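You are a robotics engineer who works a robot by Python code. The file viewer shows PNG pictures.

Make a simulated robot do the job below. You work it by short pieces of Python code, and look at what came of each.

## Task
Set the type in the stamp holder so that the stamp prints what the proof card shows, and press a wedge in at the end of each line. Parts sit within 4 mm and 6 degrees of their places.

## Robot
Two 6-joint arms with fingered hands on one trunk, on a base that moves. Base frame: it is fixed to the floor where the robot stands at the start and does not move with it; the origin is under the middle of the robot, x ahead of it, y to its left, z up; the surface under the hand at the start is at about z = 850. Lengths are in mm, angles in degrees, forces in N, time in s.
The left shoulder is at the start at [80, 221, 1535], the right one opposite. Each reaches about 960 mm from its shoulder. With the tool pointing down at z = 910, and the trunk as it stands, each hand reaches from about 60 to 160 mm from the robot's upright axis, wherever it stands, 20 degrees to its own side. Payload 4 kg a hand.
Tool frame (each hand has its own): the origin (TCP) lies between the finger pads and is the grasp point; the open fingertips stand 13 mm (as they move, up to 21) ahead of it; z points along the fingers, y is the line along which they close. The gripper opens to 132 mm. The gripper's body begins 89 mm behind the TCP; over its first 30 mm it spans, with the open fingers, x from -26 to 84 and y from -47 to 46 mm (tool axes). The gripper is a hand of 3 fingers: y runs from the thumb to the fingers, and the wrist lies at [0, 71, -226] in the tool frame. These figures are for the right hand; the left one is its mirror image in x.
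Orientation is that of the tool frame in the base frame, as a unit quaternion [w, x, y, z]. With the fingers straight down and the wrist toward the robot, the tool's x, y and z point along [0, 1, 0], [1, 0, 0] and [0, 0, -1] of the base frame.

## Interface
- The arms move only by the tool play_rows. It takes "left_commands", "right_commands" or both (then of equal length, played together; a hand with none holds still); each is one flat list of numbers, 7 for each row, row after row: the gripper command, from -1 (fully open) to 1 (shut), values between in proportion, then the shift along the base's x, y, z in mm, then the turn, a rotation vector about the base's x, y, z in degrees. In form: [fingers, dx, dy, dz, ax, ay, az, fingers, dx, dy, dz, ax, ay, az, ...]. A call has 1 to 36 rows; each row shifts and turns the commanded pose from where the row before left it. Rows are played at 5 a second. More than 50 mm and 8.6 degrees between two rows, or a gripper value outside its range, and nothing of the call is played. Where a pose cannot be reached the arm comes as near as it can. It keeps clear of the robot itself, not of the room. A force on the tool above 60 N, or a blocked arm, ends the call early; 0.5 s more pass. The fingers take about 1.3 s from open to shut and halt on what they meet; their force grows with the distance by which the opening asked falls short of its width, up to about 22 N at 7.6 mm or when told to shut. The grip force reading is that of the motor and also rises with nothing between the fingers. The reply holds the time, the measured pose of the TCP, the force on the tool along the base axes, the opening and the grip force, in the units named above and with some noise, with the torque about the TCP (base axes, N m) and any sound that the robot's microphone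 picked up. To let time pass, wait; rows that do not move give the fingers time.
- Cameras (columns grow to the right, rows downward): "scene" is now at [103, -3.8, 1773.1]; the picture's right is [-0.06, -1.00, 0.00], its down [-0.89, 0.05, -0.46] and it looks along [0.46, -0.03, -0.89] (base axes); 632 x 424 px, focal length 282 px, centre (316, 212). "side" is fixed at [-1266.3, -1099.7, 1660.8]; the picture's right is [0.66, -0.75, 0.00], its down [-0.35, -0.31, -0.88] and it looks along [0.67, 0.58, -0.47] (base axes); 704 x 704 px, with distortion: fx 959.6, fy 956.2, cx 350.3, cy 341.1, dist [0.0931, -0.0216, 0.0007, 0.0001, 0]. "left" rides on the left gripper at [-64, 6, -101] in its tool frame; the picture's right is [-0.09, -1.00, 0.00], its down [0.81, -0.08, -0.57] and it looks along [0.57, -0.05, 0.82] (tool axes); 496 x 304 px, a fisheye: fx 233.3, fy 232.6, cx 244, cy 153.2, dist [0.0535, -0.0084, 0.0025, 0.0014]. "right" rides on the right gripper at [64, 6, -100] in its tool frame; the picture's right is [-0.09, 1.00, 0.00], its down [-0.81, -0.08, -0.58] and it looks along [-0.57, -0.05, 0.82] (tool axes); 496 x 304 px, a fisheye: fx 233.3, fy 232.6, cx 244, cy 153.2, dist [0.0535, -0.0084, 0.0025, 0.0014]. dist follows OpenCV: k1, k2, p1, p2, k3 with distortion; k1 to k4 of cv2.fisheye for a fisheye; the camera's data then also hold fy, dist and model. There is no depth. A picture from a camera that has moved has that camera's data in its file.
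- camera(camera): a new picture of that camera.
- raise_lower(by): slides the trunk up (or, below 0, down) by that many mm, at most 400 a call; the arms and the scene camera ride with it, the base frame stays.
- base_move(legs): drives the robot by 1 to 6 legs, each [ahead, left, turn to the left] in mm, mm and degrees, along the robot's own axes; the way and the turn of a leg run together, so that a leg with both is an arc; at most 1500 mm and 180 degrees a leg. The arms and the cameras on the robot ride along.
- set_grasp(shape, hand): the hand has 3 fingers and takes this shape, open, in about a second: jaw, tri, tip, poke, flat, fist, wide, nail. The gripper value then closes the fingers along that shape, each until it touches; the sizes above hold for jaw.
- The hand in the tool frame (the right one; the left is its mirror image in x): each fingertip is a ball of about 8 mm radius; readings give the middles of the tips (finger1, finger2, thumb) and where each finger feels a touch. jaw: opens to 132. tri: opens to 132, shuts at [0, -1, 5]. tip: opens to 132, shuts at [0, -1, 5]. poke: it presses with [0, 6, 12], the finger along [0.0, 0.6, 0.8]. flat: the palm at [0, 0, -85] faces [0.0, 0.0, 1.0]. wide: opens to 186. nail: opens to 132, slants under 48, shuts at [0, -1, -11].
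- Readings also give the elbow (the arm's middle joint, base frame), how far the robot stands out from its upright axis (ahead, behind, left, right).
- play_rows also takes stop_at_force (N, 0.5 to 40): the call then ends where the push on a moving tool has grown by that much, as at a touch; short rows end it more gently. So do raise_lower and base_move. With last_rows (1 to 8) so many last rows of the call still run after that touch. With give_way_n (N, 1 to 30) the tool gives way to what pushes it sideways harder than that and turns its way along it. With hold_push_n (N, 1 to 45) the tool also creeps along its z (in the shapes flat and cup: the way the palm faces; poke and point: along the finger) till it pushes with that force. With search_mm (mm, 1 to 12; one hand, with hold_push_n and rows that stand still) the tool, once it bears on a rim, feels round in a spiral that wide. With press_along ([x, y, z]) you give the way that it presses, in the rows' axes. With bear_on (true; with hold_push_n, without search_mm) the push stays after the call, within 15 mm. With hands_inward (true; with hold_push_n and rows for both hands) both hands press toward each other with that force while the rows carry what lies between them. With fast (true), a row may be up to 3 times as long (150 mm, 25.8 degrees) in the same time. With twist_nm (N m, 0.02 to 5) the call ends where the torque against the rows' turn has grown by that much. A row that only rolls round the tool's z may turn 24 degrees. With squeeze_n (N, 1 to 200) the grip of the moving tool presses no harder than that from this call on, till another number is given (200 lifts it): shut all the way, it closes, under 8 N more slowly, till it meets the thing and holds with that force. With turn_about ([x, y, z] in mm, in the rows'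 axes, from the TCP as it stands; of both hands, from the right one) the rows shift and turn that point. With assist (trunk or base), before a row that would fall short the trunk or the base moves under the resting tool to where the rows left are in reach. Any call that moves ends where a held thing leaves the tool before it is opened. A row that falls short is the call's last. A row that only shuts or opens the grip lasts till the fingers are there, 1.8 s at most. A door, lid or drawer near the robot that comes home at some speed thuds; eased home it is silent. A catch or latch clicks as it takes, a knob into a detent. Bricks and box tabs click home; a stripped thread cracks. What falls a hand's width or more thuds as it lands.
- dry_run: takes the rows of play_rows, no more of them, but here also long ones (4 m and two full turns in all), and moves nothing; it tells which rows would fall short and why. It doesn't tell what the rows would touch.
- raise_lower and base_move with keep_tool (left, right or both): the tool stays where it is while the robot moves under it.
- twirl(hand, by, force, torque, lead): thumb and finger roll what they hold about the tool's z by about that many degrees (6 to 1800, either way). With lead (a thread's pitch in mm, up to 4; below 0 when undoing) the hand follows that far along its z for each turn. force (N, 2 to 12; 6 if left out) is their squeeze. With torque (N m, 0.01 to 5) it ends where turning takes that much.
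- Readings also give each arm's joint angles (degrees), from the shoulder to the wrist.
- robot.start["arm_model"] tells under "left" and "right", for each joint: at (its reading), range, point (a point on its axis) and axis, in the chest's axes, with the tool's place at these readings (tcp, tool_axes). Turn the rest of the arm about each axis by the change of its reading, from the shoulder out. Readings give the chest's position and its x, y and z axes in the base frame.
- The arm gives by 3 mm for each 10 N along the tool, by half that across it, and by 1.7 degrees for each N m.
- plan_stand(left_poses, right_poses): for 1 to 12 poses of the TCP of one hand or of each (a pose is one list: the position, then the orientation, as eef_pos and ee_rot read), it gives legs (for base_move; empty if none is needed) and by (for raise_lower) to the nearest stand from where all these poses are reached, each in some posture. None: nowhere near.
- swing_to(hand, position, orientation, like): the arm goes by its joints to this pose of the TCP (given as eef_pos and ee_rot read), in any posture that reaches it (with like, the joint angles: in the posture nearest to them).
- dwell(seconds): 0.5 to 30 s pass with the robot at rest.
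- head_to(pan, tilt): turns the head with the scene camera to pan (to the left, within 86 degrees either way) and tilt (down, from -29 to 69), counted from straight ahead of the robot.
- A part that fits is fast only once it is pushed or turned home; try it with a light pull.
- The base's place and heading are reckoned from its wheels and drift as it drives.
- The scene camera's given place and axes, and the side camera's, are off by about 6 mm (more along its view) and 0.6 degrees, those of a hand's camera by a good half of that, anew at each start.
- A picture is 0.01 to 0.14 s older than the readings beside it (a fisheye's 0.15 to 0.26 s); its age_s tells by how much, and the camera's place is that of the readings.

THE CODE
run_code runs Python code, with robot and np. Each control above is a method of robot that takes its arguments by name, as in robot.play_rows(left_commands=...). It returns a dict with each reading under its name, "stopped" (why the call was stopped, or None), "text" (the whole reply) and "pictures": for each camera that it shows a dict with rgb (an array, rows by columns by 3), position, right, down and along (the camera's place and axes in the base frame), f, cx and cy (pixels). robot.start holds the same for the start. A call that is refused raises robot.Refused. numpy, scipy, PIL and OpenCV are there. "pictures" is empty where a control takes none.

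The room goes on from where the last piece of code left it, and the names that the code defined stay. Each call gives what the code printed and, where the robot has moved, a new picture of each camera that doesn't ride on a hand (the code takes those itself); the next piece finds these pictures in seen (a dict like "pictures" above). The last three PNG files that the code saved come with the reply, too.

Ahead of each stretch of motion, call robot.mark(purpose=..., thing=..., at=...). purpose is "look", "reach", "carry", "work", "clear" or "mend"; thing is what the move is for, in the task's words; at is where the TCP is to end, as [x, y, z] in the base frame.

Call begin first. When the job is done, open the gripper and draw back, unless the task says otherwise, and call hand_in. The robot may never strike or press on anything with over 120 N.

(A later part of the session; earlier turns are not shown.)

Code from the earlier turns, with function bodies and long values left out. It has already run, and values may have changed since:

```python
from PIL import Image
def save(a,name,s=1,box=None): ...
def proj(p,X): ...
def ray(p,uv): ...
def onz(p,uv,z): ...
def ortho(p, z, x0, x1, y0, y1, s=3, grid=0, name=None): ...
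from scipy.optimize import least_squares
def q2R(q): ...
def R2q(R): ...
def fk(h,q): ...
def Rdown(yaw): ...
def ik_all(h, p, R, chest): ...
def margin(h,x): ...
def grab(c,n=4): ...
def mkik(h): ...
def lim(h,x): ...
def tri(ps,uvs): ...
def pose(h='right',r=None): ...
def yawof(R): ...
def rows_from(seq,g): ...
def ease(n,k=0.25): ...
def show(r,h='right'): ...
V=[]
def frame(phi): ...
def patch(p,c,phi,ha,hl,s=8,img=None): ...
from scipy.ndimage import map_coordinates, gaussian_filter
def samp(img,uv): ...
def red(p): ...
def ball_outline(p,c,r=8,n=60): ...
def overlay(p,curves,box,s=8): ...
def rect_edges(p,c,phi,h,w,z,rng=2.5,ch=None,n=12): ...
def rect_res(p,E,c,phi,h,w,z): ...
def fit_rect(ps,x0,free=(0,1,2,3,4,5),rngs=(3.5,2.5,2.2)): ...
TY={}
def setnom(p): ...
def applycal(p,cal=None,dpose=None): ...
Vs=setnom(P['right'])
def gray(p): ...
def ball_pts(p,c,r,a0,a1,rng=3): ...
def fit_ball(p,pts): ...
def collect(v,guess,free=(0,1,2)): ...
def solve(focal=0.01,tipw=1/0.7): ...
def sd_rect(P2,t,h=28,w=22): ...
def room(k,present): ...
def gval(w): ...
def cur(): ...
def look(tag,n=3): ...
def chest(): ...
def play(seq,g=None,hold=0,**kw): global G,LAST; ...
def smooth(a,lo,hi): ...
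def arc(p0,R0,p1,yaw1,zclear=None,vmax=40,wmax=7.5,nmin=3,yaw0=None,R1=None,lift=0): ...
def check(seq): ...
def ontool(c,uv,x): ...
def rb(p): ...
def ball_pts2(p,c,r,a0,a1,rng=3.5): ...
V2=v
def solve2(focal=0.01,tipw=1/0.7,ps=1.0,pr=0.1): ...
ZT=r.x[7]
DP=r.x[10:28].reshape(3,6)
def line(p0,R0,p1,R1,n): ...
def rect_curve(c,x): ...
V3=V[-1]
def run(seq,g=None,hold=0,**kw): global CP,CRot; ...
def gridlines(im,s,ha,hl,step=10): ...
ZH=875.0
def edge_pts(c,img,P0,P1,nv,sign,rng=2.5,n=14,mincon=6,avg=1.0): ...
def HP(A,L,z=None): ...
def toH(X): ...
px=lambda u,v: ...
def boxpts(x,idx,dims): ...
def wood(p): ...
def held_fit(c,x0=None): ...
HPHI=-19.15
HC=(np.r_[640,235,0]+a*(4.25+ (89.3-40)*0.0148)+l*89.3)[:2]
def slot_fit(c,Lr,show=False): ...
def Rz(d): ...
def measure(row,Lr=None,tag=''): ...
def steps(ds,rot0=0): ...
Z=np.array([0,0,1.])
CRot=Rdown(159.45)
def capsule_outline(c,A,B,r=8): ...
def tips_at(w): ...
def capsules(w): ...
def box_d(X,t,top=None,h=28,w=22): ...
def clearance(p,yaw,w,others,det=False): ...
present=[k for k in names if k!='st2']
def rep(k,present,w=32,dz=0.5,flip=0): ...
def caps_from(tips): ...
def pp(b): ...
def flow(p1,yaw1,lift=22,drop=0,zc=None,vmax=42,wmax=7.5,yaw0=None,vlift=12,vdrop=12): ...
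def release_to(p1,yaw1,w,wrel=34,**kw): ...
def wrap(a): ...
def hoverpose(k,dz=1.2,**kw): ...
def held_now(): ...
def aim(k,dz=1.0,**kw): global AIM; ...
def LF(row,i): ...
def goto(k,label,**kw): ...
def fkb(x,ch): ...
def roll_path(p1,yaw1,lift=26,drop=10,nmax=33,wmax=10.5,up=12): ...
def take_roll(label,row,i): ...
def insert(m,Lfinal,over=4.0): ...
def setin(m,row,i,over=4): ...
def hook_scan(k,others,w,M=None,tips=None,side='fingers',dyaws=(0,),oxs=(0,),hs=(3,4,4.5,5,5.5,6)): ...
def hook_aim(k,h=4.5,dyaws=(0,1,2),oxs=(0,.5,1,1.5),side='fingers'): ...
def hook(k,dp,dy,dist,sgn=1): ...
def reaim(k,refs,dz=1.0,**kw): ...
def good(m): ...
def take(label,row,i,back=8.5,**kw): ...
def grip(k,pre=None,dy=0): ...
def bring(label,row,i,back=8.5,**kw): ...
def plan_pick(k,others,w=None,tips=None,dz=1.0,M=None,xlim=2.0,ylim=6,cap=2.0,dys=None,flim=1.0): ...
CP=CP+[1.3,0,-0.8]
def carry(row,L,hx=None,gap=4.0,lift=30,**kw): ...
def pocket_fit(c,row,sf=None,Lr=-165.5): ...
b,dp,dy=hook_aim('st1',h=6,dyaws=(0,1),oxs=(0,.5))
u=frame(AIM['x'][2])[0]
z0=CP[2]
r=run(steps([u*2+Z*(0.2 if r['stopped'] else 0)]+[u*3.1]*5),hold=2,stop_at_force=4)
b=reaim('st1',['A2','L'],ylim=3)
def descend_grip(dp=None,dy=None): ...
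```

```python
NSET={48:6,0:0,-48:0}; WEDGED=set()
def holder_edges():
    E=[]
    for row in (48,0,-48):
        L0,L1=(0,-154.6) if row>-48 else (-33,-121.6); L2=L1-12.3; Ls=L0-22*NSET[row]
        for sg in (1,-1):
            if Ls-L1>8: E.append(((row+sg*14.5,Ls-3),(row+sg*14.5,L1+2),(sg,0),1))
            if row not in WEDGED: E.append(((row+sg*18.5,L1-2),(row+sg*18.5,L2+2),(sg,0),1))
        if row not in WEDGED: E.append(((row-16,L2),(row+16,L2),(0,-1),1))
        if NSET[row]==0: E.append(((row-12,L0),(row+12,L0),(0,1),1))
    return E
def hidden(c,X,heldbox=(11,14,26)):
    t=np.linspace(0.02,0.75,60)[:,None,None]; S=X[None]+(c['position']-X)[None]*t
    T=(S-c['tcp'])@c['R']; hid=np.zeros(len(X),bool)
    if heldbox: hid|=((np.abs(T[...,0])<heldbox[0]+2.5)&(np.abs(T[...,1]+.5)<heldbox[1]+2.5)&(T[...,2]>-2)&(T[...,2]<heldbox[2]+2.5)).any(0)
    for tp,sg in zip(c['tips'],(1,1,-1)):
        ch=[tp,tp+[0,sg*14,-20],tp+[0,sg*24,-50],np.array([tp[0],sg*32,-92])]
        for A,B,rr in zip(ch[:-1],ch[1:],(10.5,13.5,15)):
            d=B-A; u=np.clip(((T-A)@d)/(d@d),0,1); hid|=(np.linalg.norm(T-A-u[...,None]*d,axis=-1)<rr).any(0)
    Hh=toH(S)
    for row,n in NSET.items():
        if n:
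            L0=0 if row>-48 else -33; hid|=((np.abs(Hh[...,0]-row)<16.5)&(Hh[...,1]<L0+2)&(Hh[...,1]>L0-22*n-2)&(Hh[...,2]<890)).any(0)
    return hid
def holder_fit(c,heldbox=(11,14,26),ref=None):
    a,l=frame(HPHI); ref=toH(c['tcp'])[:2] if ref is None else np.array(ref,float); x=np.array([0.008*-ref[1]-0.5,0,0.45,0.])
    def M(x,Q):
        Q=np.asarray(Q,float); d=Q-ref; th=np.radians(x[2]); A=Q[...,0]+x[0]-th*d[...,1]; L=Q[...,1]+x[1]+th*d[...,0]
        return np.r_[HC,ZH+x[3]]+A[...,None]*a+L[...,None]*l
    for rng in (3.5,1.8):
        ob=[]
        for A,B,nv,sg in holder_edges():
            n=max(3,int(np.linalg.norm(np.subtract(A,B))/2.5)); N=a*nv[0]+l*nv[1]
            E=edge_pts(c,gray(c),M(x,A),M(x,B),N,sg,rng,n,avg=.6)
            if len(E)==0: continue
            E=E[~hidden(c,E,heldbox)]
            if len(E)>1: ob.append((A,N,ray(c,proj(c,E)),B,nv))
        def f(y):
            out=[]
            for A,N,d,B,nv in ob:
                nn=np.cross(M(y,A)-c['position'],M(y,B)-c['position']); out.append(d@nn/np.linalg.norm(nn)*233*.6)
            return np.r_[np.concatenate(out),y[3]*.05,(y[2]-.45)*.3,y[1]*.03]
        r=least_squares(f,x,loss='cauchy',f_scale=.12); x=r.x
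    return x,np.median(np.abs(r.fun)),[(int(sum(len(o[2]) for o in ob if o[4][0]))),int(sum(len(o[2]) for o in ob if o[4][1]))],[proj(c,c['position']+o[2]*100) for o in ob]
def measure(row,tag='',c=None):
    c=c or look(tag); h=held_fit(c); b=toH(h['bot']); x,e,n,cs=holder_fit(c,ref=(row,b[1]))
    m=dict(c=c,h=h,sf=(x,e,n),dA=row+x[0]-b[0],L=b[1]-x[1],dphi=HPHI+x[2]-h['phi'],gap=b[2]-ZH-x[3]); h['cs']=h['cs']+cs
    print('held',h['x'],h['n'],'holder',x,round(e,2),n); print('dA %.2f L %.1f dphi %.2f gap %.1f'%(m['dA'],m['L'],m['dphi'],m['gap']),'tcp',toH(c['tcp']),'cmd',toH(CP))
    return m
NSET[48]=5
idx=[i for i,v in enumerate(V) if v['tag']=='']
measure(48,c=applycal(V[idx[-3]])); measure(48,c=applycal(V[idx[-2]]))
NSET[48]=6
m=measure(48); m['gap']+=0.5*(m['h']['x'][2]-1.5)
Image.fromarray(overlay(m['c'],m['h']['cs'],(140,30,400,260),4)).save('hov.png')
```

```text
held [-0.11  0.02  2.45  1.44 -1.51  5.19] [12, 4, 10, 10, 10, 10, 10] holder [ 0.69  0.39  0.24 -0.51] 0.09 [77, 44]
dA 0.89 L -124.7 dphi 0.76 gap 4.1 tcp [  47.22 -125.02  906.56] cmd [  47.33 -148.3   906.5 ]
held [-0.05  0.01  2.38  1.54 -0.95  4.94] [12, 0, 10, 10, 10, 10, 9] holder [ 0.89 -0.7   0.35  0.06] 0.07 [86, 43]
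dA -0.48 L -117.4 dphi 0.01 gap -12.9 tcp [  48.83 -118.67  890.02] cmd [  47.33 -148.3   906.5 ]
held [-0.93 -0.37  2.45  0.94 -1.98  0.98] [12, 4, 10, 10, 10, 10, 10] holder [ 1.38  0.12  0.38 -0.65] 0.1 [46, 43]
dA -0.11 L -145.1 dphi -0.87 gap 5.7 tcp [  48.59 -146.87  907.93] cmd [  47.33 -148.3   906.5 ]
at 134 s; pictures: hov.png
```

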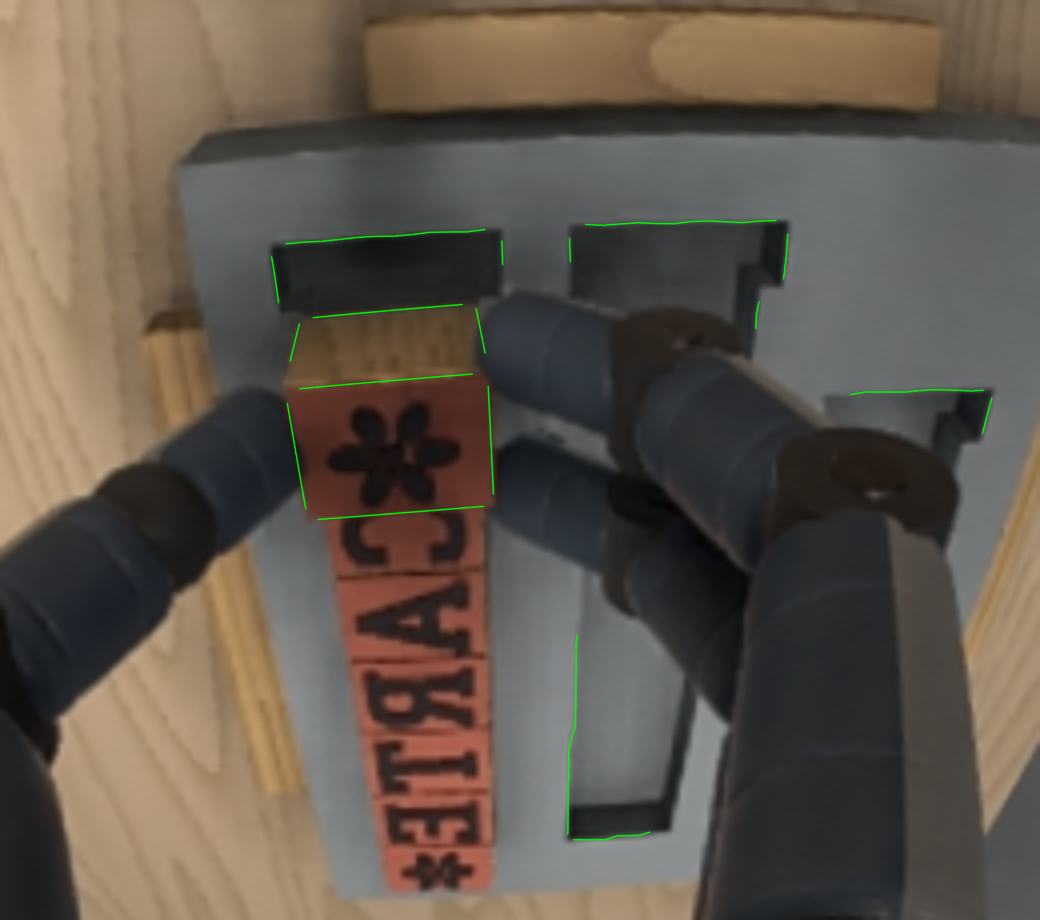

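```python
def LF(row,i): return -7.8-22*i-(33 if row==-48 else 0)
def setin(m,row,i,over=4):
    ok=insert(m,LF(row,i),over); m2=measure(row)
    if ok: NSET[row]=i+1
    Image.fromarray(overlay(m2['c'],m2['h']['cs'],(140,30,400,270),3.5)).save('set.png'); return ok
if good(m): setin(m,48,6)
for k in ['E2','L','A2','T2']:
    print(k,pp(plan_pick(k,present,dz=1.0)))
for b in hook_scan('E2',present,33,dyaws=(0,),oxs=(0,),hs=(-2,0,1,2,3,4)): print(pp(b))
for d in (4,6,8):
    M=dict(TY); M['E2']=TY['E2']+np.r_[frame(TY['E2'][2])[0][:2]*d,0,0,0,0]; print(d,pp(plan_pick('E2',present,M=M,w=33,ylim=0)))
```

```text
t 135.5 stop None p [669.1, 162.8, 891.6] yaw 161.9 z [0.004, -0.002, -1.0] F [1.6, -0.5, 0.8] w 24.4 g 10.3
   right_touch [[9.9, 14.5, 4.3], [-11.4, 14.1, 4.5], [0.3, -13.6, 3.7]]
t 137.8 stop stopped in row 8 (right hand): the force on the tool changed by as much as was asked; the commanded pose now lies on the row's line, as far along as the tool got p [669.6, 169.7, 891.2] yaw 161.9 z [0.004, -0.002, -1.0] F [0.0, -1.3, 0.2] w 25.8 g 9.7
   right_touch [[10.9, 14.2, 3.5], [-11.0, 13.1, 5.4], [-0.2, -14.0, 4.3]]
slid 7.0, expected 5.3
held [-0.99 -1.23  2.19 -0.15 -0.22  0.61] [12, 1, 10, 10, 10, 10, 10] holder [ 0.12 -1.01  0.12 -0.75] 0.08 [55, 41]
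dA 0.14 L -139.4 dphi -0.27 gap -11.7 tcp [  46.77 -141.55  890.22] cmd [  45.73 -141.34  891.2 ]
E2 {'sc': -0.6, 'w': 30.0, 'dyaw': 0.0, 'ox': 0.0, 'oy': -1.8, 'own': -0.6, 'oth': -0.5, 'p': array([ 643.89, -150.9 ,  888.15]), 'yaw': 157.4}
L {'sc': 1.5, 'w': 34.0, 'dyaw': 5.0, 'ox': -0.7, 'oy': 0.6, 'own': 2.4, 'oth': 2.0, 'p': array([643.4 ,  10.09, 888.15]), 'yaw': 163.0}
A2 {'sc': 0.3, 'w': 30.0, 'dyaw': 0.0, 'ox': 0.0, 'oy': -0.8, 'own': 0.4, 'oth': 0.3, 'p': array([693.38,  -7.88, 888.15]), 'yaw': 164.6}
T2 {'sc': 2.1, 'w': 32.0, 'dyaw': 0.0, 'ox': 0.0, 'oy': 0.0, 'own': 2.1, 'oth': 8.4, 'p': array([580.7 , -16.55, 888.15]), 'yaw': 161.1}
{'h': -2.0, 'sc': 0.1, 'dyaw': 0.0, 'ox': 0.0, 'oy': -1.4, 'own': 0.2, 'oth': 0.1, 'p': array([ 644.54, -151.17,  890.3 ]), 'yaw': 157.4}
{'h': 0.0, 'sc': 0.8, 'dyaw': 0.0, 'ox': 0.0, 'oy': -0.8, 'own': 0.8, 'oth': 0.9, 'p': array([ 643.96, -150.93,  892.3 ]), 'yaw': 157.4}
{'h': 1.0, 'sc': 1.2, 'dyaw': 0.0, 'ox': 0.0, 'oy': -0.4, 'own': 1.2, 'oth': 1.2, 'p': array([ 643.62, -150.79,  893.3 ]), 'yaw': 157.4}
{'h': 2.0, 'sc': 1.6, 'dyaw': 0.0, 'ox': 0.0, 'oy': -0.1, 'own': 1.6, 'oth': 1.6, 'p': array([ 643.38, -150.69,  894.3 ]), 'yaw': 157.4}
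{'h': 3.0, 'sc': 2.0, 'dyaw': 0.0, 'ox': 0.0, 'oy': 0.0, 'own': 2.0, 'oth': 2.1, 'p': array([ 643.27, -150.64,  895.3 ]), 'yaw': 157.4}
{'h': 4.0, 'sc': 2.5, 'dyaw': 0.0, 'ox': 0.0, 'oy': 0.2, 'own': 2.6, 'oth': 2.5, 'p': array([ 643.04, -150.55,  896.3 ]), 'yaw': 157.4}
4 {'sc': 1.1, 'w': 33.0, 'dyaw': 0.0, 'ox': 0.0, 'oy': -1.5, 'own': 1.1, 'oth': 1.2, 'p': array([ 647.35, -152.35,  888.15]), 'yaw': 157.4}
6 {'sc': 2.0, 'w': 33.0, 'dyaw': 0.0, 'ox': 0.0, 'oy': -0.6, 'own': 2.0, 'oth': 2.1, 'p': array([ 648.39, -152.78,  888.15]), 'yaw': 157.4}
8 {'sc': 2.1, 'w': 33.0, 'dyaw': 0.0, 'ox': 0.0, 'oy': -0.6, 'own': 2.0, 'oth': 3.6, 'p': array([ 650.24, -153.55,  888.15]), 'yaw': 157.4}
at 138 s; pictures: scene, side, set.png
```

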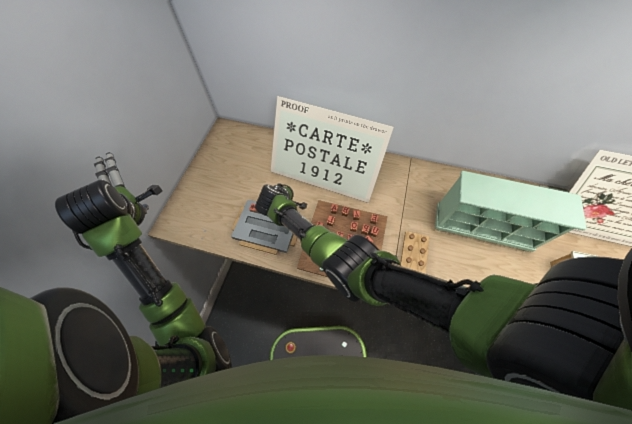

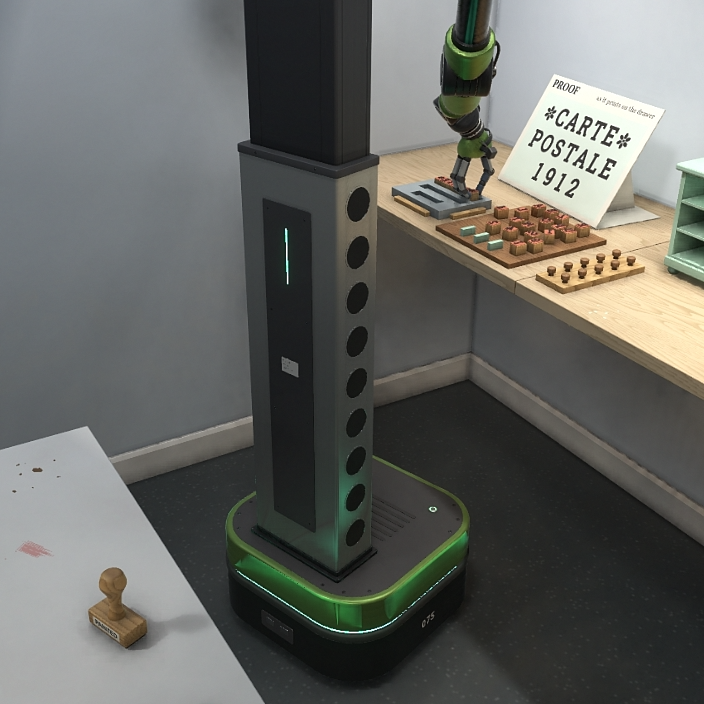

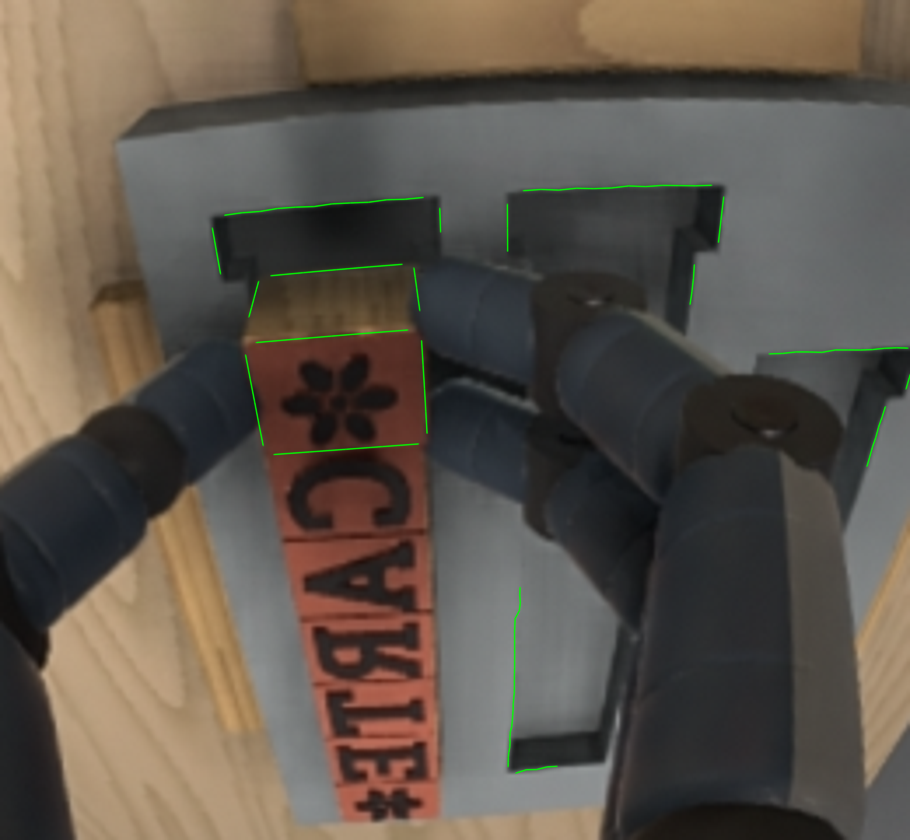

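```python
print([(i,v['tag']) for i,v in enumerate(V) if v['tag']])
vC=[v for v in V if v['tag']=='hover C'][0]; vCh=V[[i for i,v in enumerate(V) if v is vC][0]+1]
def bright(im,g=1.5): return np.clip(im.astype(float)*g,0,255).astype(np.uint8)
i1=bright(overlay(vC,[],(90,60,200,150),5.5)); i2=bright(overlay(vCh,[],(80,70,190,160),5.5))
i3=bright(overlay(V3,[],(275,35,385,125),5.5),1.2); i4=overlay(V[1],[],(290,70,400,160),5.5)
Image.fromarray(np.vstack([np.hstack([i1,i2]),np.hstack([i3,i4])])).save('a.png')
sc=grab('side',8); save(sc['rgb'],'s.png',18,(450,215,515,258))
```

```text
[(0, 'high'), (1, 'tray1'), (2, 'hover st2'), (3, 'hover st2 b'), (4, 'hover st2 b'), (5, 'at st2'), (6, 'grip st2'), (7, 'hover slot1'), (11, 'hover E1'), (12, 'held'), (15, 'hover T1'), (16, 'held'), (19, 'hover R'), (20, 'held'), (23, 'hover A1'), (24, 'hover A1'), (25, 'bad grip'), (26, 'hover A1'), (27, 'held'), (30, 'hover C'), (31, 'held'), (34, 'hover st1'), (35, 'hover st1'), (36, 'held')]
at 138 s; pictures: a.png, s.png
```

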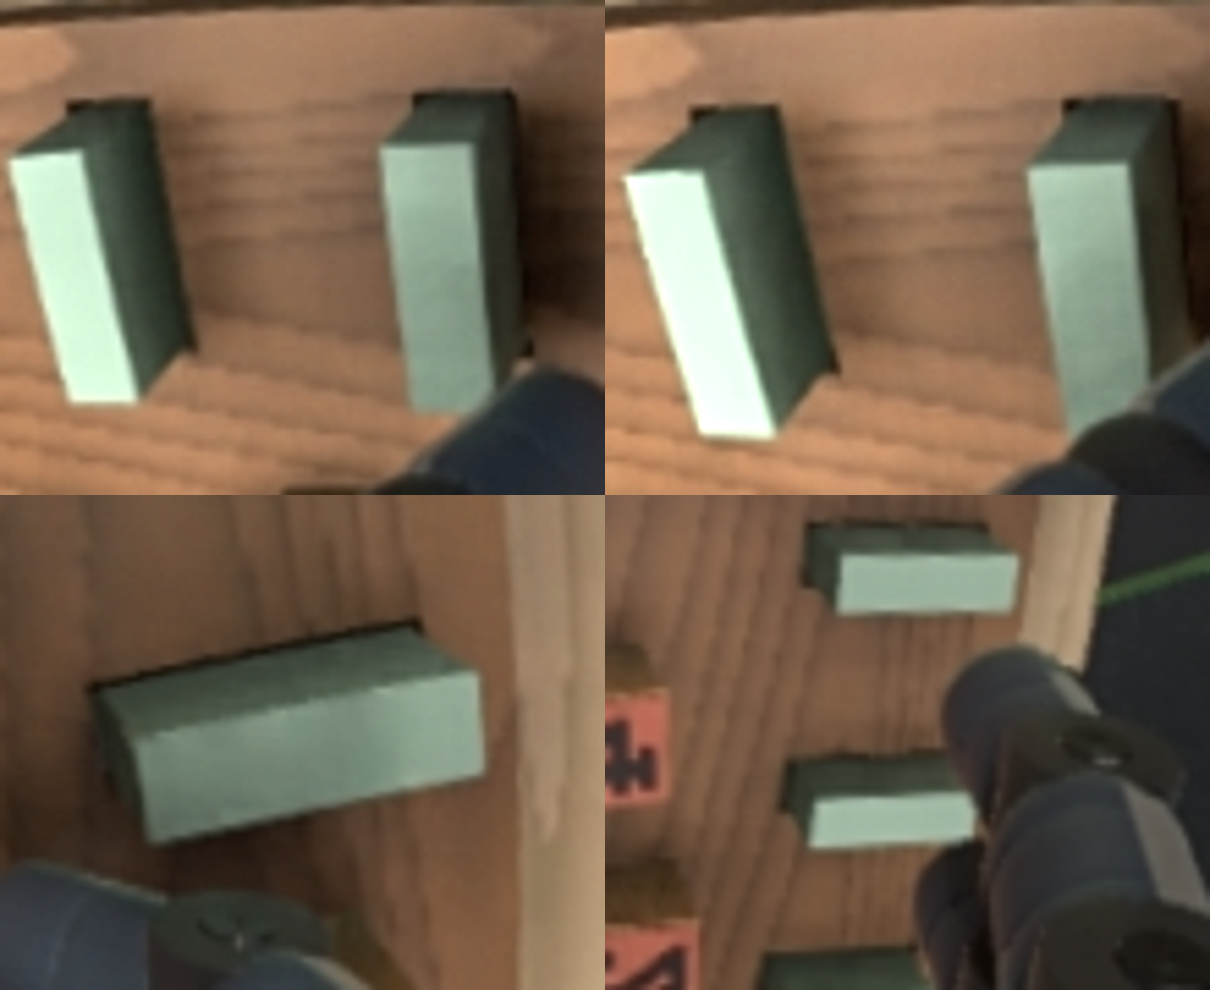

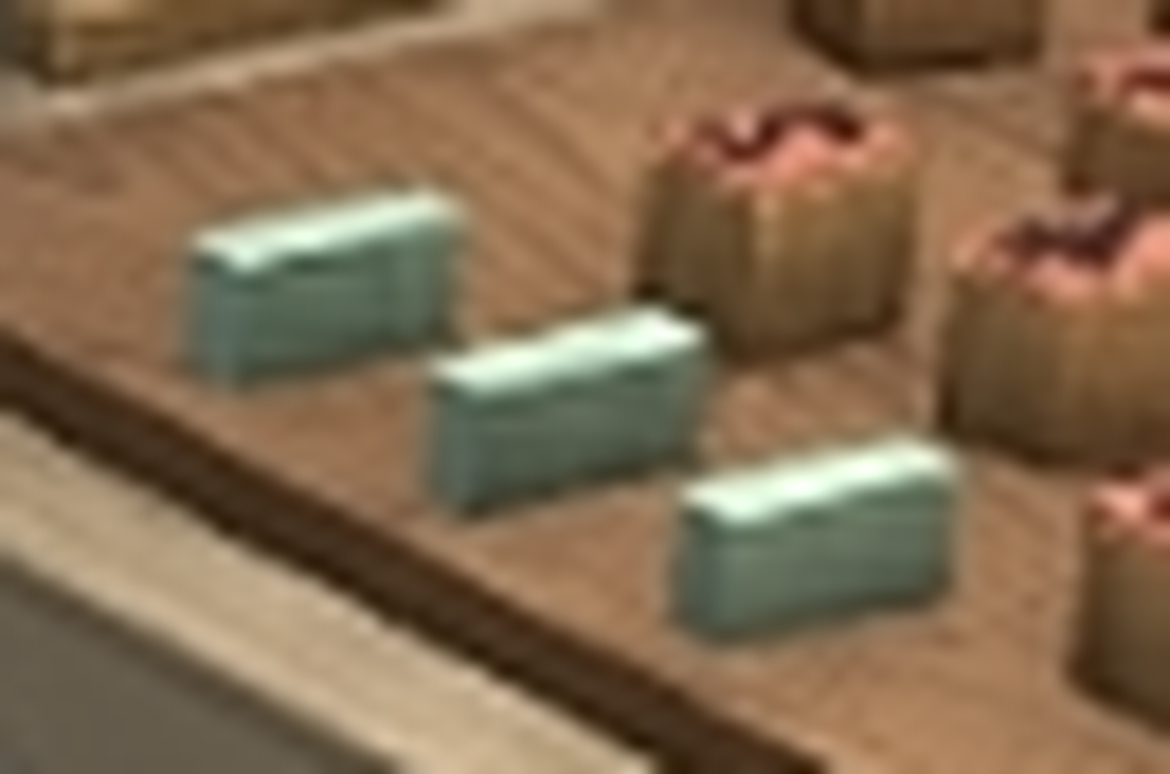

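```python
def green(p):
    if 'grn' not in p:
        a=p['rgb'].astype(float); p['grn']=gaussian_filter(a[...,1],0.3)
    return p['grn']
def pxc(box,s,off=(0,0)): return lambda u,v:np.array([box[0]+(u-off[0]+.5)/s-.5,box[1]+(v-off[1]+.5)/s-.5])
f1=pxc((90,60),5.5); f2=pxc((80,70),5.5,(605,0)); f3=pxc((275,35),5.5,(0,495)); f4=pxc((290,70),5.5,(605,495))
cC,cCh,c3,c1=applycal(vC),applycal(vCh),applycal(V3),applycal(V[1],None,DP[2])
NL=tri([cC,cCh,c3],[f1(471,143),f2(1128,162),f3(484,772)]); NR=tri([cC,cCh,c3],[f1(381,146),f2(1028,166),f3(477,671)])
FR=tri([cC,c3],[f1(414,411),f3(135,742)]); print(NL,NR,FR,sep='\n'); print('T',np.linalg.norm(NL[0]-NR[0]),'len',np.linalg.norm(FR[0]-NR[0]))
rNR=tri([cC,cCh,c3],[f1(412,92),f2(1062,99),f3(418,619)]); print('recess NR',rNR)
for z in (878,880,882):
    X=onz(c3,[f3(484,772),f3(477,671),f3(135,742),f3(152,845)],z); print(z,[round(float(np.linalg.norm(X[i]-X[(i+1)%4])),1) for i in range(4)])
for z in (861,863):
    X=onz(cC,[f1(412,92),f1(516,90),f1(531,356)],z); print('recess',z,np.linalg.norm(X[0]-X[1]),np.linalg.norm(X[1]-X[2]))
    X=onz(cCh,[f2(690,106),f2(780,104),f2(839,373)],z); print('recess2',z,np.linalg.norm(X[0]-X[1]),np.linalg.norm(X[1]-X[2]))
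def fit_top(cs,x0,free=(0,1,2,3,4,5)):
    x=np.array(x0,float); free=list(free)
    for rng in (3,2,1.6):
        Es=[rect_edges(p,x[:2],x[2],x[3],x[4],x[5],rng,ch=green(p)) for p in cs]
        def f(v):
            y=x.copy(); y[free]=v; return np.concatenate([rect_res(p,E,y[:2],*y[2:]) for p,E in zip(cs,Es)])
        r=least_squares(f,x[free],loss='soft_l1',f_scale=.12); x[free]=r.x
    return x,[[int((E[:,0]==k).sum()) for k in range(4)] for E in Es],np.median(np.abs(r.fun))
ctr=(NL[0]+FR[0])/2
for cs in ([cC],[cCh],[c3],[applycal(V2)]):
    print(fit_top(cs,[*ctr[:2],-19,35,11,880],(0,1,2,3,4)))
```

```text
(array([464.59,  59.22, 879.59]), [array([0.7, 0.1]), array([0.9, 1.3]), array([ 1.2, -1.8])])
(array([461.41,  49.05, 879.67]), [array([0.6, 0.1]), array([0.9, 1. ]), array([ 1. , -1.6])])
(array([494.99,  37.74, 879.69]), [array([0.8, 0.8]), array([ 0.7, -1.3])])
T 10.6547206763003 len 35.43838447617439
recess NR (array([459.83,  48.24, 862.89]), [array([0.5, 0.2]), array([0.9, 1. ]), array([ 1.1, -1.6])])
878 [10.9, 35.8, 11.0, 36.0]
880 [10.7, 35.2, 10.9, 35.4]
882 [10.6, 34.6, 10.7, 34.8]
recess 861 13.488459686106095 37.70738047764374
recess2 861 13.11916242830057 38.043071623748446
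recess 863 13.312957106006927 37.21675792202122
recess2 863 12.926521811718331 37.48445053689678
(array([479.58,  48.03, -18.81,  35.52,  10.86, 880.  ]), [[7, 12, 12, 12]], np.float64(0.0786861551520035))
(array([ 408.92,   70.96,  -17.76, -111.66,   10.8 ,  880.  ]), [[0, 12, 1, 1]], np.float64(0.011108167790975898))
(array([480.82,  48.69, -19.18,  35.53,  11.12, 880.  ]), [[12, 12, 12, 12]], np.float64(0.05625770646003225))
(array([480.19,  49.44, -18.44,  35.44,  11.13, 880.  ]), [[12, 12, 12, 12]], np.float64(0.06017601322931965))
at 138 s; pictures: none, as the robot has not moved
```

```python
tiles=[]
for k in ('S','O'):
    row=[]
    for i,v in enumerate([Vs]+V):
        c=applycal(v); t=TY[k]; uv=proj(c,[t[0],t[1],ZT])
        if 15<uv[0]<480 and 12<uv[1]<290:
            d=np.array([t[0],t[1],ZT])-c['position']
            if np.linalg.norm(d)<235 and -d[2]/np.linalg.norm(d)>0.8:
                try: x,Es,e=fit_rect([c],t,free=(0,1,2),rngs=(4,2.5,2))
                except Exception: continue
                if len(Es[0])>40: row.append((np.linalg.norm(d),i-1,patch(c,(x[0],x[1],ZT),x[2],16,13,9)))
    row.sort(key=lambda r:r[0]); print(k,[(round(r[0]),r[1]) for r in row])
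    r=[q[2] for q in row[:3]]; 
    while len(r)<3: r.append(r[-1]*0)
    tiles.append(np.hstack(r+[r[0][::-1,::-1]]))
Image.fromarray(np.vstack(tiles)).save('a.png')
sc=grab('scene',6); save(sc['rgb'],'b.png',9,(270,110,390,190))
save(V[1]['rgb'],'c.png',6,(0,170,130,304))
```

```text
S [(213, 1)]
O [(112, 12), (132, 11)]
at 138 s; pictures: a.png, b.png, c.png
```

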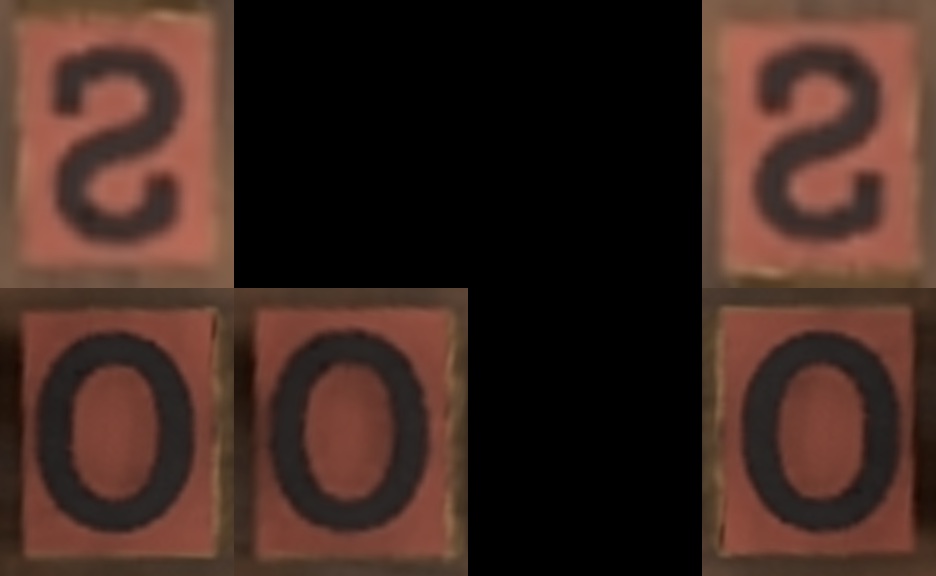

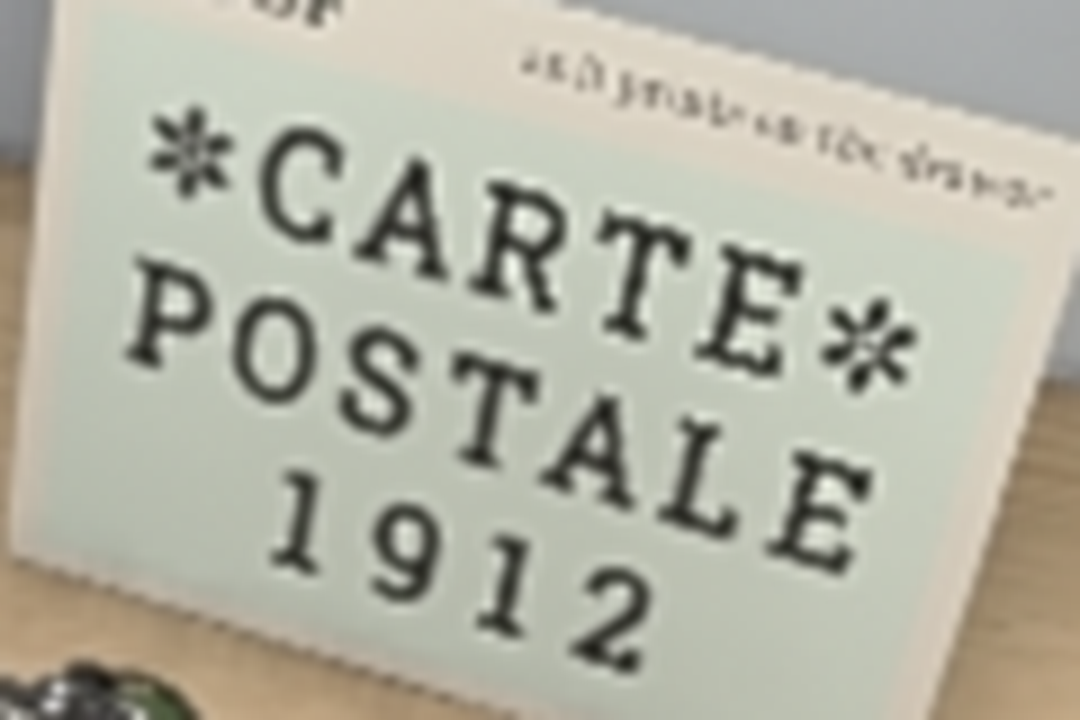

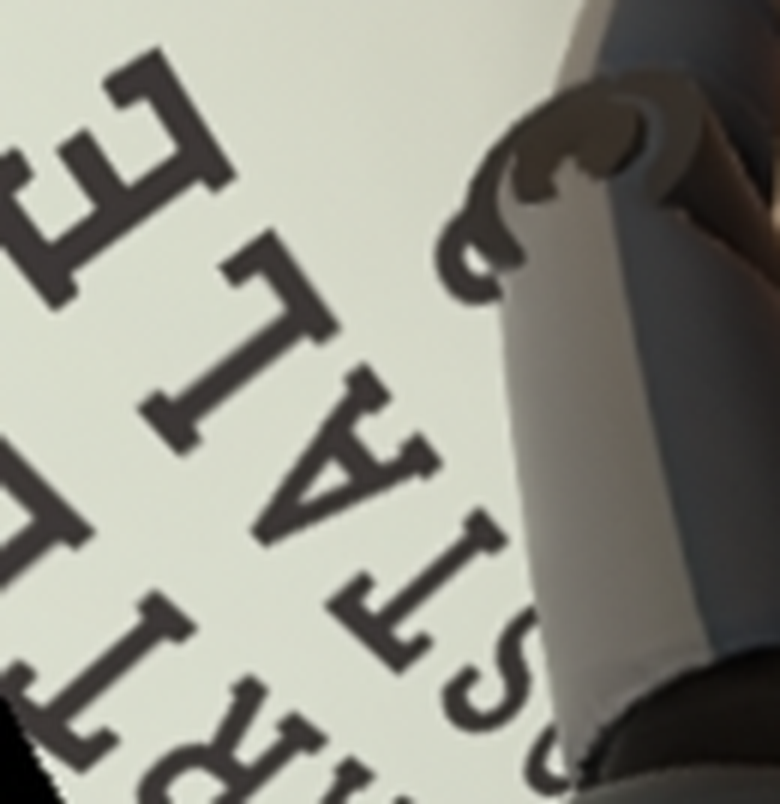

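```python
NSET[48]=7
b=plan_pick('S',present,dz=1.2); print(pp(b))
p1=np.r_[b['p'][:2],ZT+21]; w=b['w']
robot.mark(purpose='reach',thing='type S',at=[*p1[:2],888])
release_to(p1,b['yaw'],w,wrel=34 if w<32 else w)
A_=aim('S',dz=1.2); print(A_['ok'])
c=AIM['c']; x=AIM['x']; im=patch(c,(x[0],x[1],ZT+1),x[2],16,13,14)
Image.fromarray(np.hstack([im,im[::-1,::-1]])).save('a.png')
```

```text
{'sc': 1.2, 'w': 31.0, 'dyaw': 0.0, 'ox': 0.0, 'oy': -0.4, 'own': 1.3, 'oth': 1.2, 'p': array([524.88, -90.95, 888.35]), 'yaw': 73.5}
t 142.7 stop None p [525.2, -89.9, 908.0] yaw 73.7 z [0.001, -0.004, -1.0] F [0.4, 0.6, -0.4] w 32.3 g 0.0
S seen-map [-0.35 -0.8   0.22] [10, 11, 11, 12] 0.09 nbrs [('n1a', [-0.1, -0.0, -0.3]), ('n4', [0.8, 0.1, -0.4]), ('n9', [0.3, 0.1, -0.2])]
{'sc': 1.2, 'w': None, 'dyaw': 1.0, 'ox': -0.2, 'oy': -0.4, 'own': 1.2, 'oth': 1.3, 'p': array([524.72, -91.9 , 888.35]), 'yaw': 74.7} dp [ -2.3   -2.75 -20.13] dyaw 1.1 tips [[11.1, 23.2, 5.2], [-11.8, 22.6, 5.2], [0.0, -24.6, 3.5]] cam-cmd [2.15 1.81 0.83]
True
at 143 s; pictures: scene, side, aim.png, a.png
```

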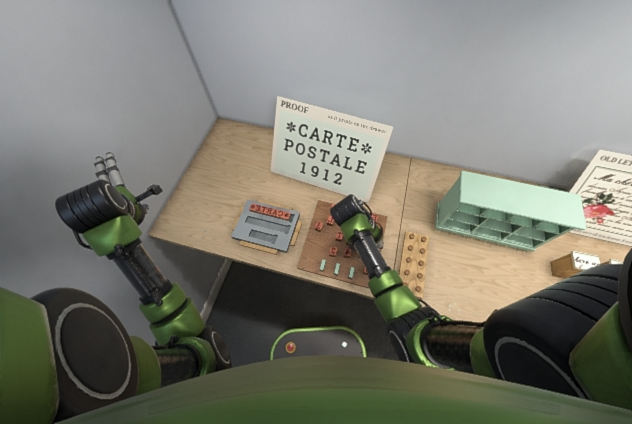

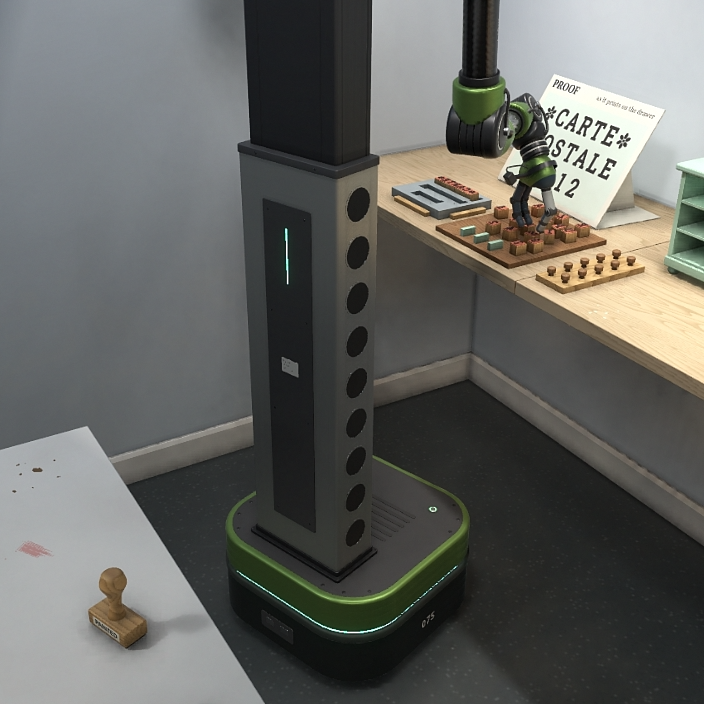

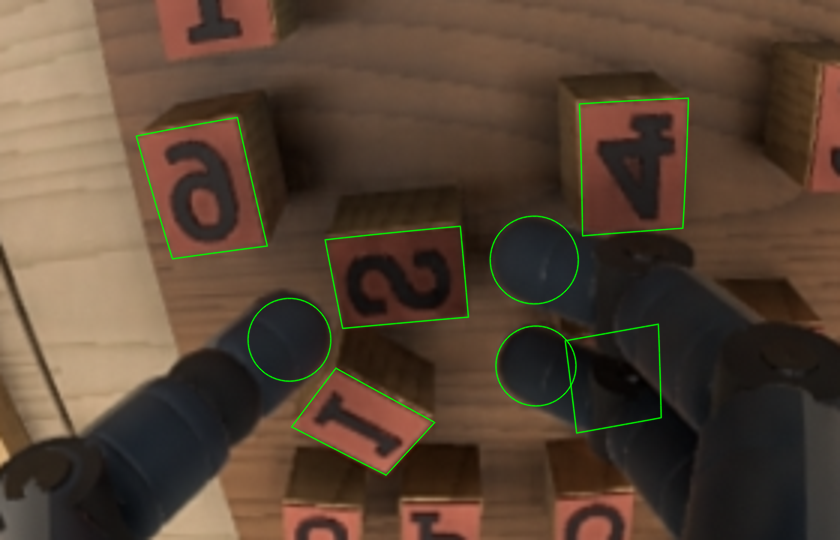

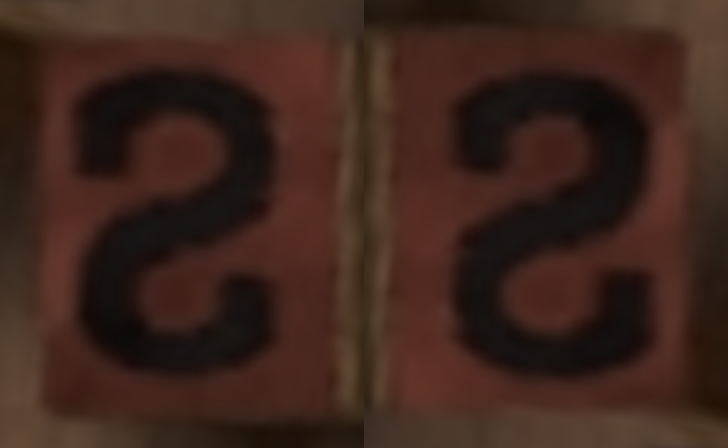

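```python
EXTRA=[]
_hidden=hidden
def hidden(c,X,heldbox=(11,14,26)):
    hid=_hidden(c,X,heldbox); t=np.linspace(0.0,0.3,60)[:,None,None]; Hh=toH(X[None]+(c['position']-X)[None]*t)
    for row,L in EXTRA: hid|=((np.abs(Hh[...,0]-row)<17)&(np.abs(Hh[...,1]-L)<14)&(Hh[...,2]<890)).any(0)
    return hid
def lower_in(m):
    a,l=frame(HPHI); z0=CP[2]; tot=m['gap']+10.9
    first=a*m['dA']-Z*min(1.,max(m['gap']-3,0)); rest=tot+first[2]
    r=run(steps([first,-Z*1.5,-Z*2.5]+[-Z*(rest-4)*f for f in (.3,.3,.25,.15)],m['dphi']),stop_at_force=4)
    return not(r['stopped'] and z0-CP[2]<tot-3.5)
if descend_grip():
    m=bring('S',0,5,back=-3,lift=29,zc=930)
    if good(m):
        print(lower_in(m)); m2=measure(0)
        Image.fromarray(overlay(m2['c'],m2['h']['cs'],(100,30,400,270),3.5)).save('set.png')
```

```text
t 144.2 stop None p [523.9, -94.2, 888.9] yaw 74.7 z [-0.0, -0.002, -1.0] F [0.6, -0.2, 0.0] w 32.3 g 0.1
t 145.4 stop None p [523.5, -93.0, 887.8] yaw 74.7 z [-0.0, -0.002, -1.0] F [-0.5, 0.6, -0.2] w 26.3 g 9.9
   right_touch [[9.9, 14.5, 5.2], [-11.4, 14.3, 5.2], [0.1, -12.8, 3.2]]
held [-1.34 -0.17  3.2   0.25 -1.67 -0.38] [12, 12, 10, 10, 0, 0, 8] 0.19
margin (np.float64(6.7353092071197835), 'J6:7')
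t 149.8 stop None p [636.0, 210.3, 906.2] yaw 160.9 z [0.004, 0.001, -1.0] F [0.4, 0.0, -0.3] w 25.9 g 9.6
   right_touch [[9.5, 13.6, 5.2], [-10.6, 13.4, 5.0], [0.2, -14.3, 3.9]]
held [-0.79 -0.81  2.45  0.37 -0.84  0.72] [12, 12, 10, 10, 10, 10, 10] holder [ 0.08 -1.09  0.22 -0.84] 0.09 [97, 45]
dA -2.27 L -111.8 dphi 0.83 gap 3.4 tcp [   1.26 -114.12  905.52] cmd [  -0.7 -115.6  906.5]
t 151.5 stop None p [633.7, 209.3, 889.9] yaw 161.9 z [0.001, -0.002, -1.0] F [0.1, -0.6, 0.3] w 25.9 g 9.8
   right_touch [[9.9, 13.7, 5.2], [-11.4, 13.6, 5.0], [-0.1, -14.2, 3.8]]
True
held [-1.   -0.91  2.69  0.42 -0.49  0.73] [12, 12, 10, 10, 10, 10, 9] holder [-0.61 -1.49  0.27 -1.65] 0.11 [107, 48]
dA -0.15 L -112.1 dphi 0.03 gap -10.9 tcp [  -1.57 -114.77  890.59] cmd [  -2.97 -115.6   891.71]
at 152 s; pictures: scene, side, hov.png, set.png
```

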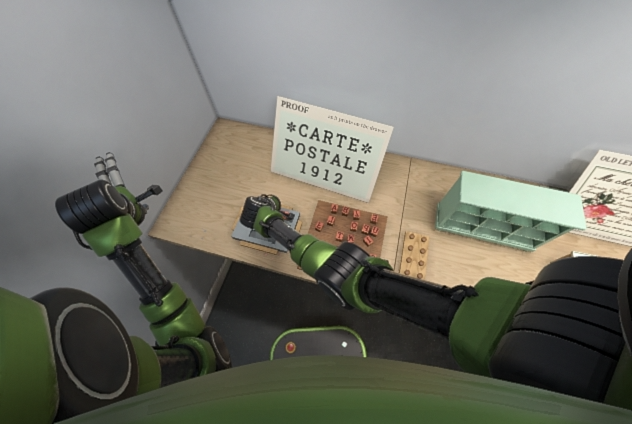

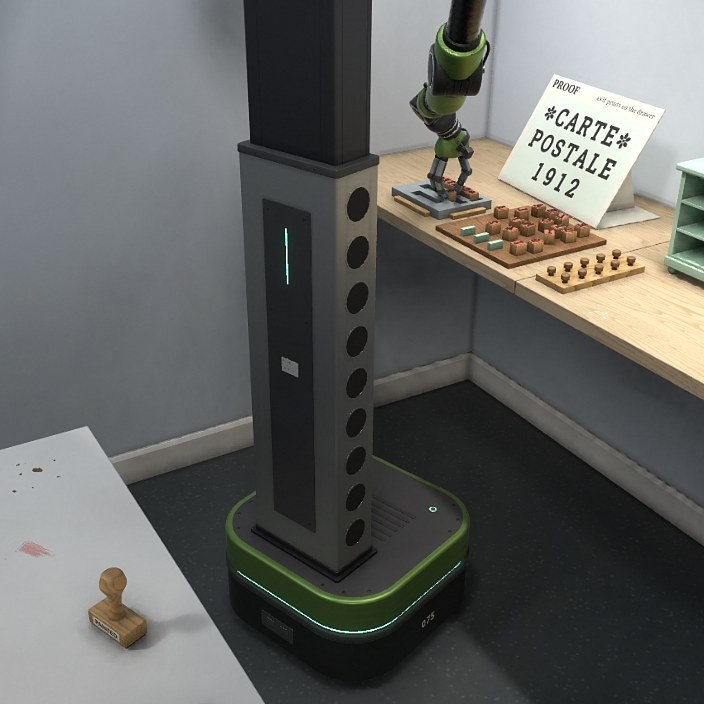

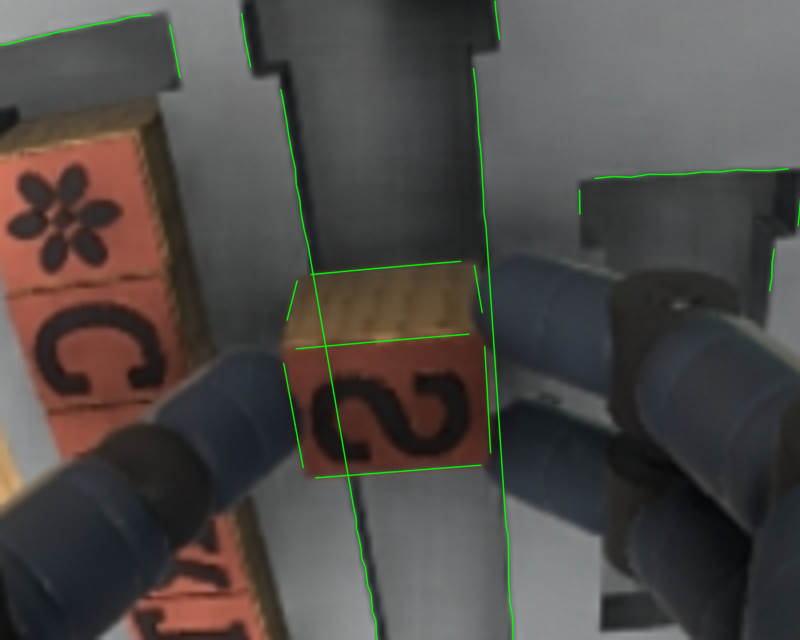

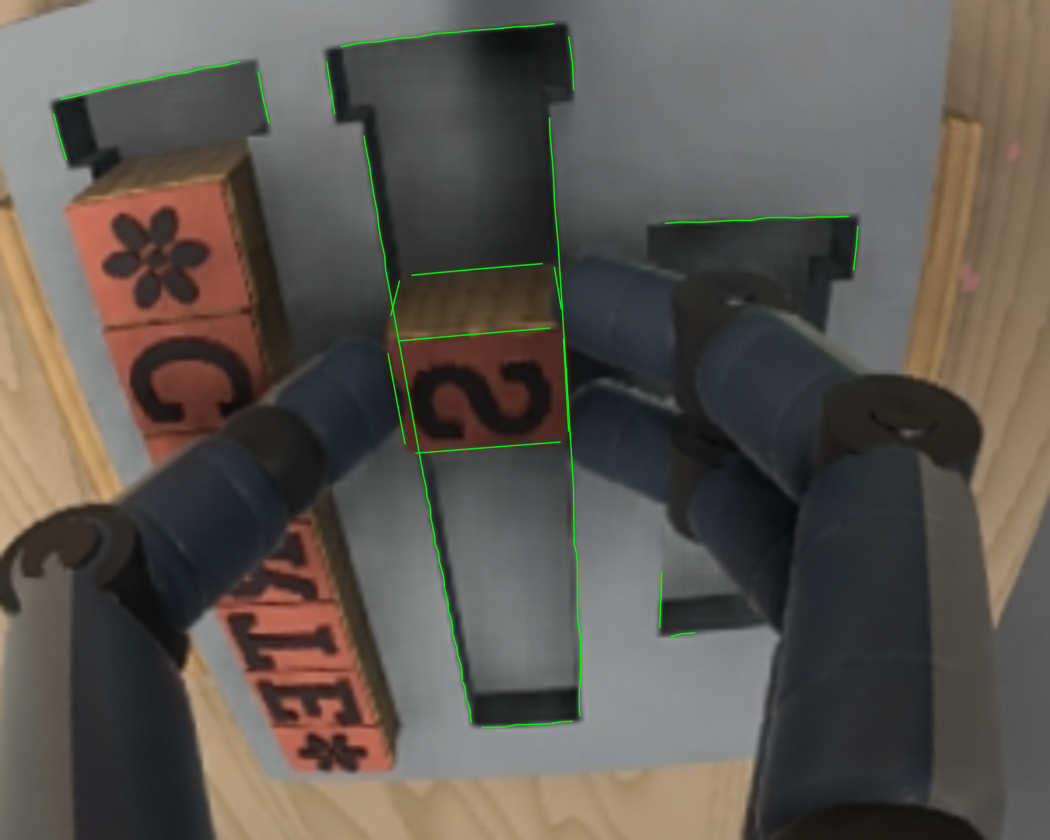

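```python
EXTRA=[(0,-114)]
def release_to(p1,yaw1,w,wrel=31,shift=-0.7,hold=3,**kw):
    global CP
    p0=CP.copy(); CP=CP+frame(HPHI)[0]*shift
    seq=flow(p1,yaw1,**kw); CP=p0; ck=check(seq); assert ck[0]>0.5,ck
    seq=[(p0,CRot)]*2+seq; n=len(seq)-1
    return run(seq,[gval(wrel)]*5+[gval(w)]*(n-5),hold=hold)
b=hook_scan('E2',present,34,dyaws=(0,),oxs=(0,),hs=(2,))[0]; print(pp(b))
robot.mark(purpose='reach',thing='type E',at=[648,-153,888])
release_to(np.r_[b['p'][:2],ZT+22],b['yaw'],34,hold=0)
LAST=robot.raise_lower(by=-180,keep_tool='right'); show(LAST); print(LAST['trunk travel left (down, up)'],LAST['chest position'])
LAST=robot.dwell(seconds=0.5)
p_,R_=cur(); print(p_-CP,np.array(LAST['right_eef_pos'])-CP)
A_=aim('E2')
b,dp,dy=hook_aim('E2',h=2,dyaws=(0,),oxs=(0,))
```

```text
{'h': 2.0, 'sc': 1.6, 'dyaw': 0.0, 'ox': 0.0, 'oy': -0.6, 'own': 1.6, 'oth': 1.6, 'p': array([ 643.85, -150.88,  894.3 ]), 'yaw': 157.4}
t 155.6 stop None p [646.1, -149.9, 907.5] yaw 157.7 z [-0.002, 0.003, -1.0] F [0.0, -0.3, 0.1] w 34.4 g 0.0
t 158.8 stop None p [644.4, -151.5, 909.7] yaw 157.7 z [0.001, 0.003, -1.0] F [-0.6, 0.7, 0.5] w 34.4 g 0.0
[-638.0, 202.0] [105.2, 81.6, 1387.9]
[ 0.92  0.95 -1.14] [ 0.65 -0.72  0.15]
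E2 seen-map [-1.44 -1.07 -0.36] [12, 12, 12, 12] 0.13 nbrs []
{'sc': -1.3, 'w': None, 'dyaw': 6.0, 'ox': -1.5, 'oy': -2.5, 'own': -0.3, 'oth': -0.8, 'p': array([ 643.79, -150.78,  888.15]), 'yaw': 163.0} dp [ -0.98  -0.85 -20.55] dyaw 5.3 tips [[11.6, 24.7, 5.5], [-12.1, 25.2, 5.1], [0.0, -26.2, 3.9]] cam-cmd [ 0.92  0.95 -1.14]
hook {'h': 2.0, 'sc': 1.5, 'dyaw': 0.0, 'ox': 0.0, 'oy': -1.0, 'own': 1.5, 'oth': 1.5, 'p': array([ 642.75, -152.11,  894.54]), 'yaw': 157.0} [ -2.02  -2.18 -14.16] -0.6706768007994413
at 159 s; pictures: scene, side, aim.png
```

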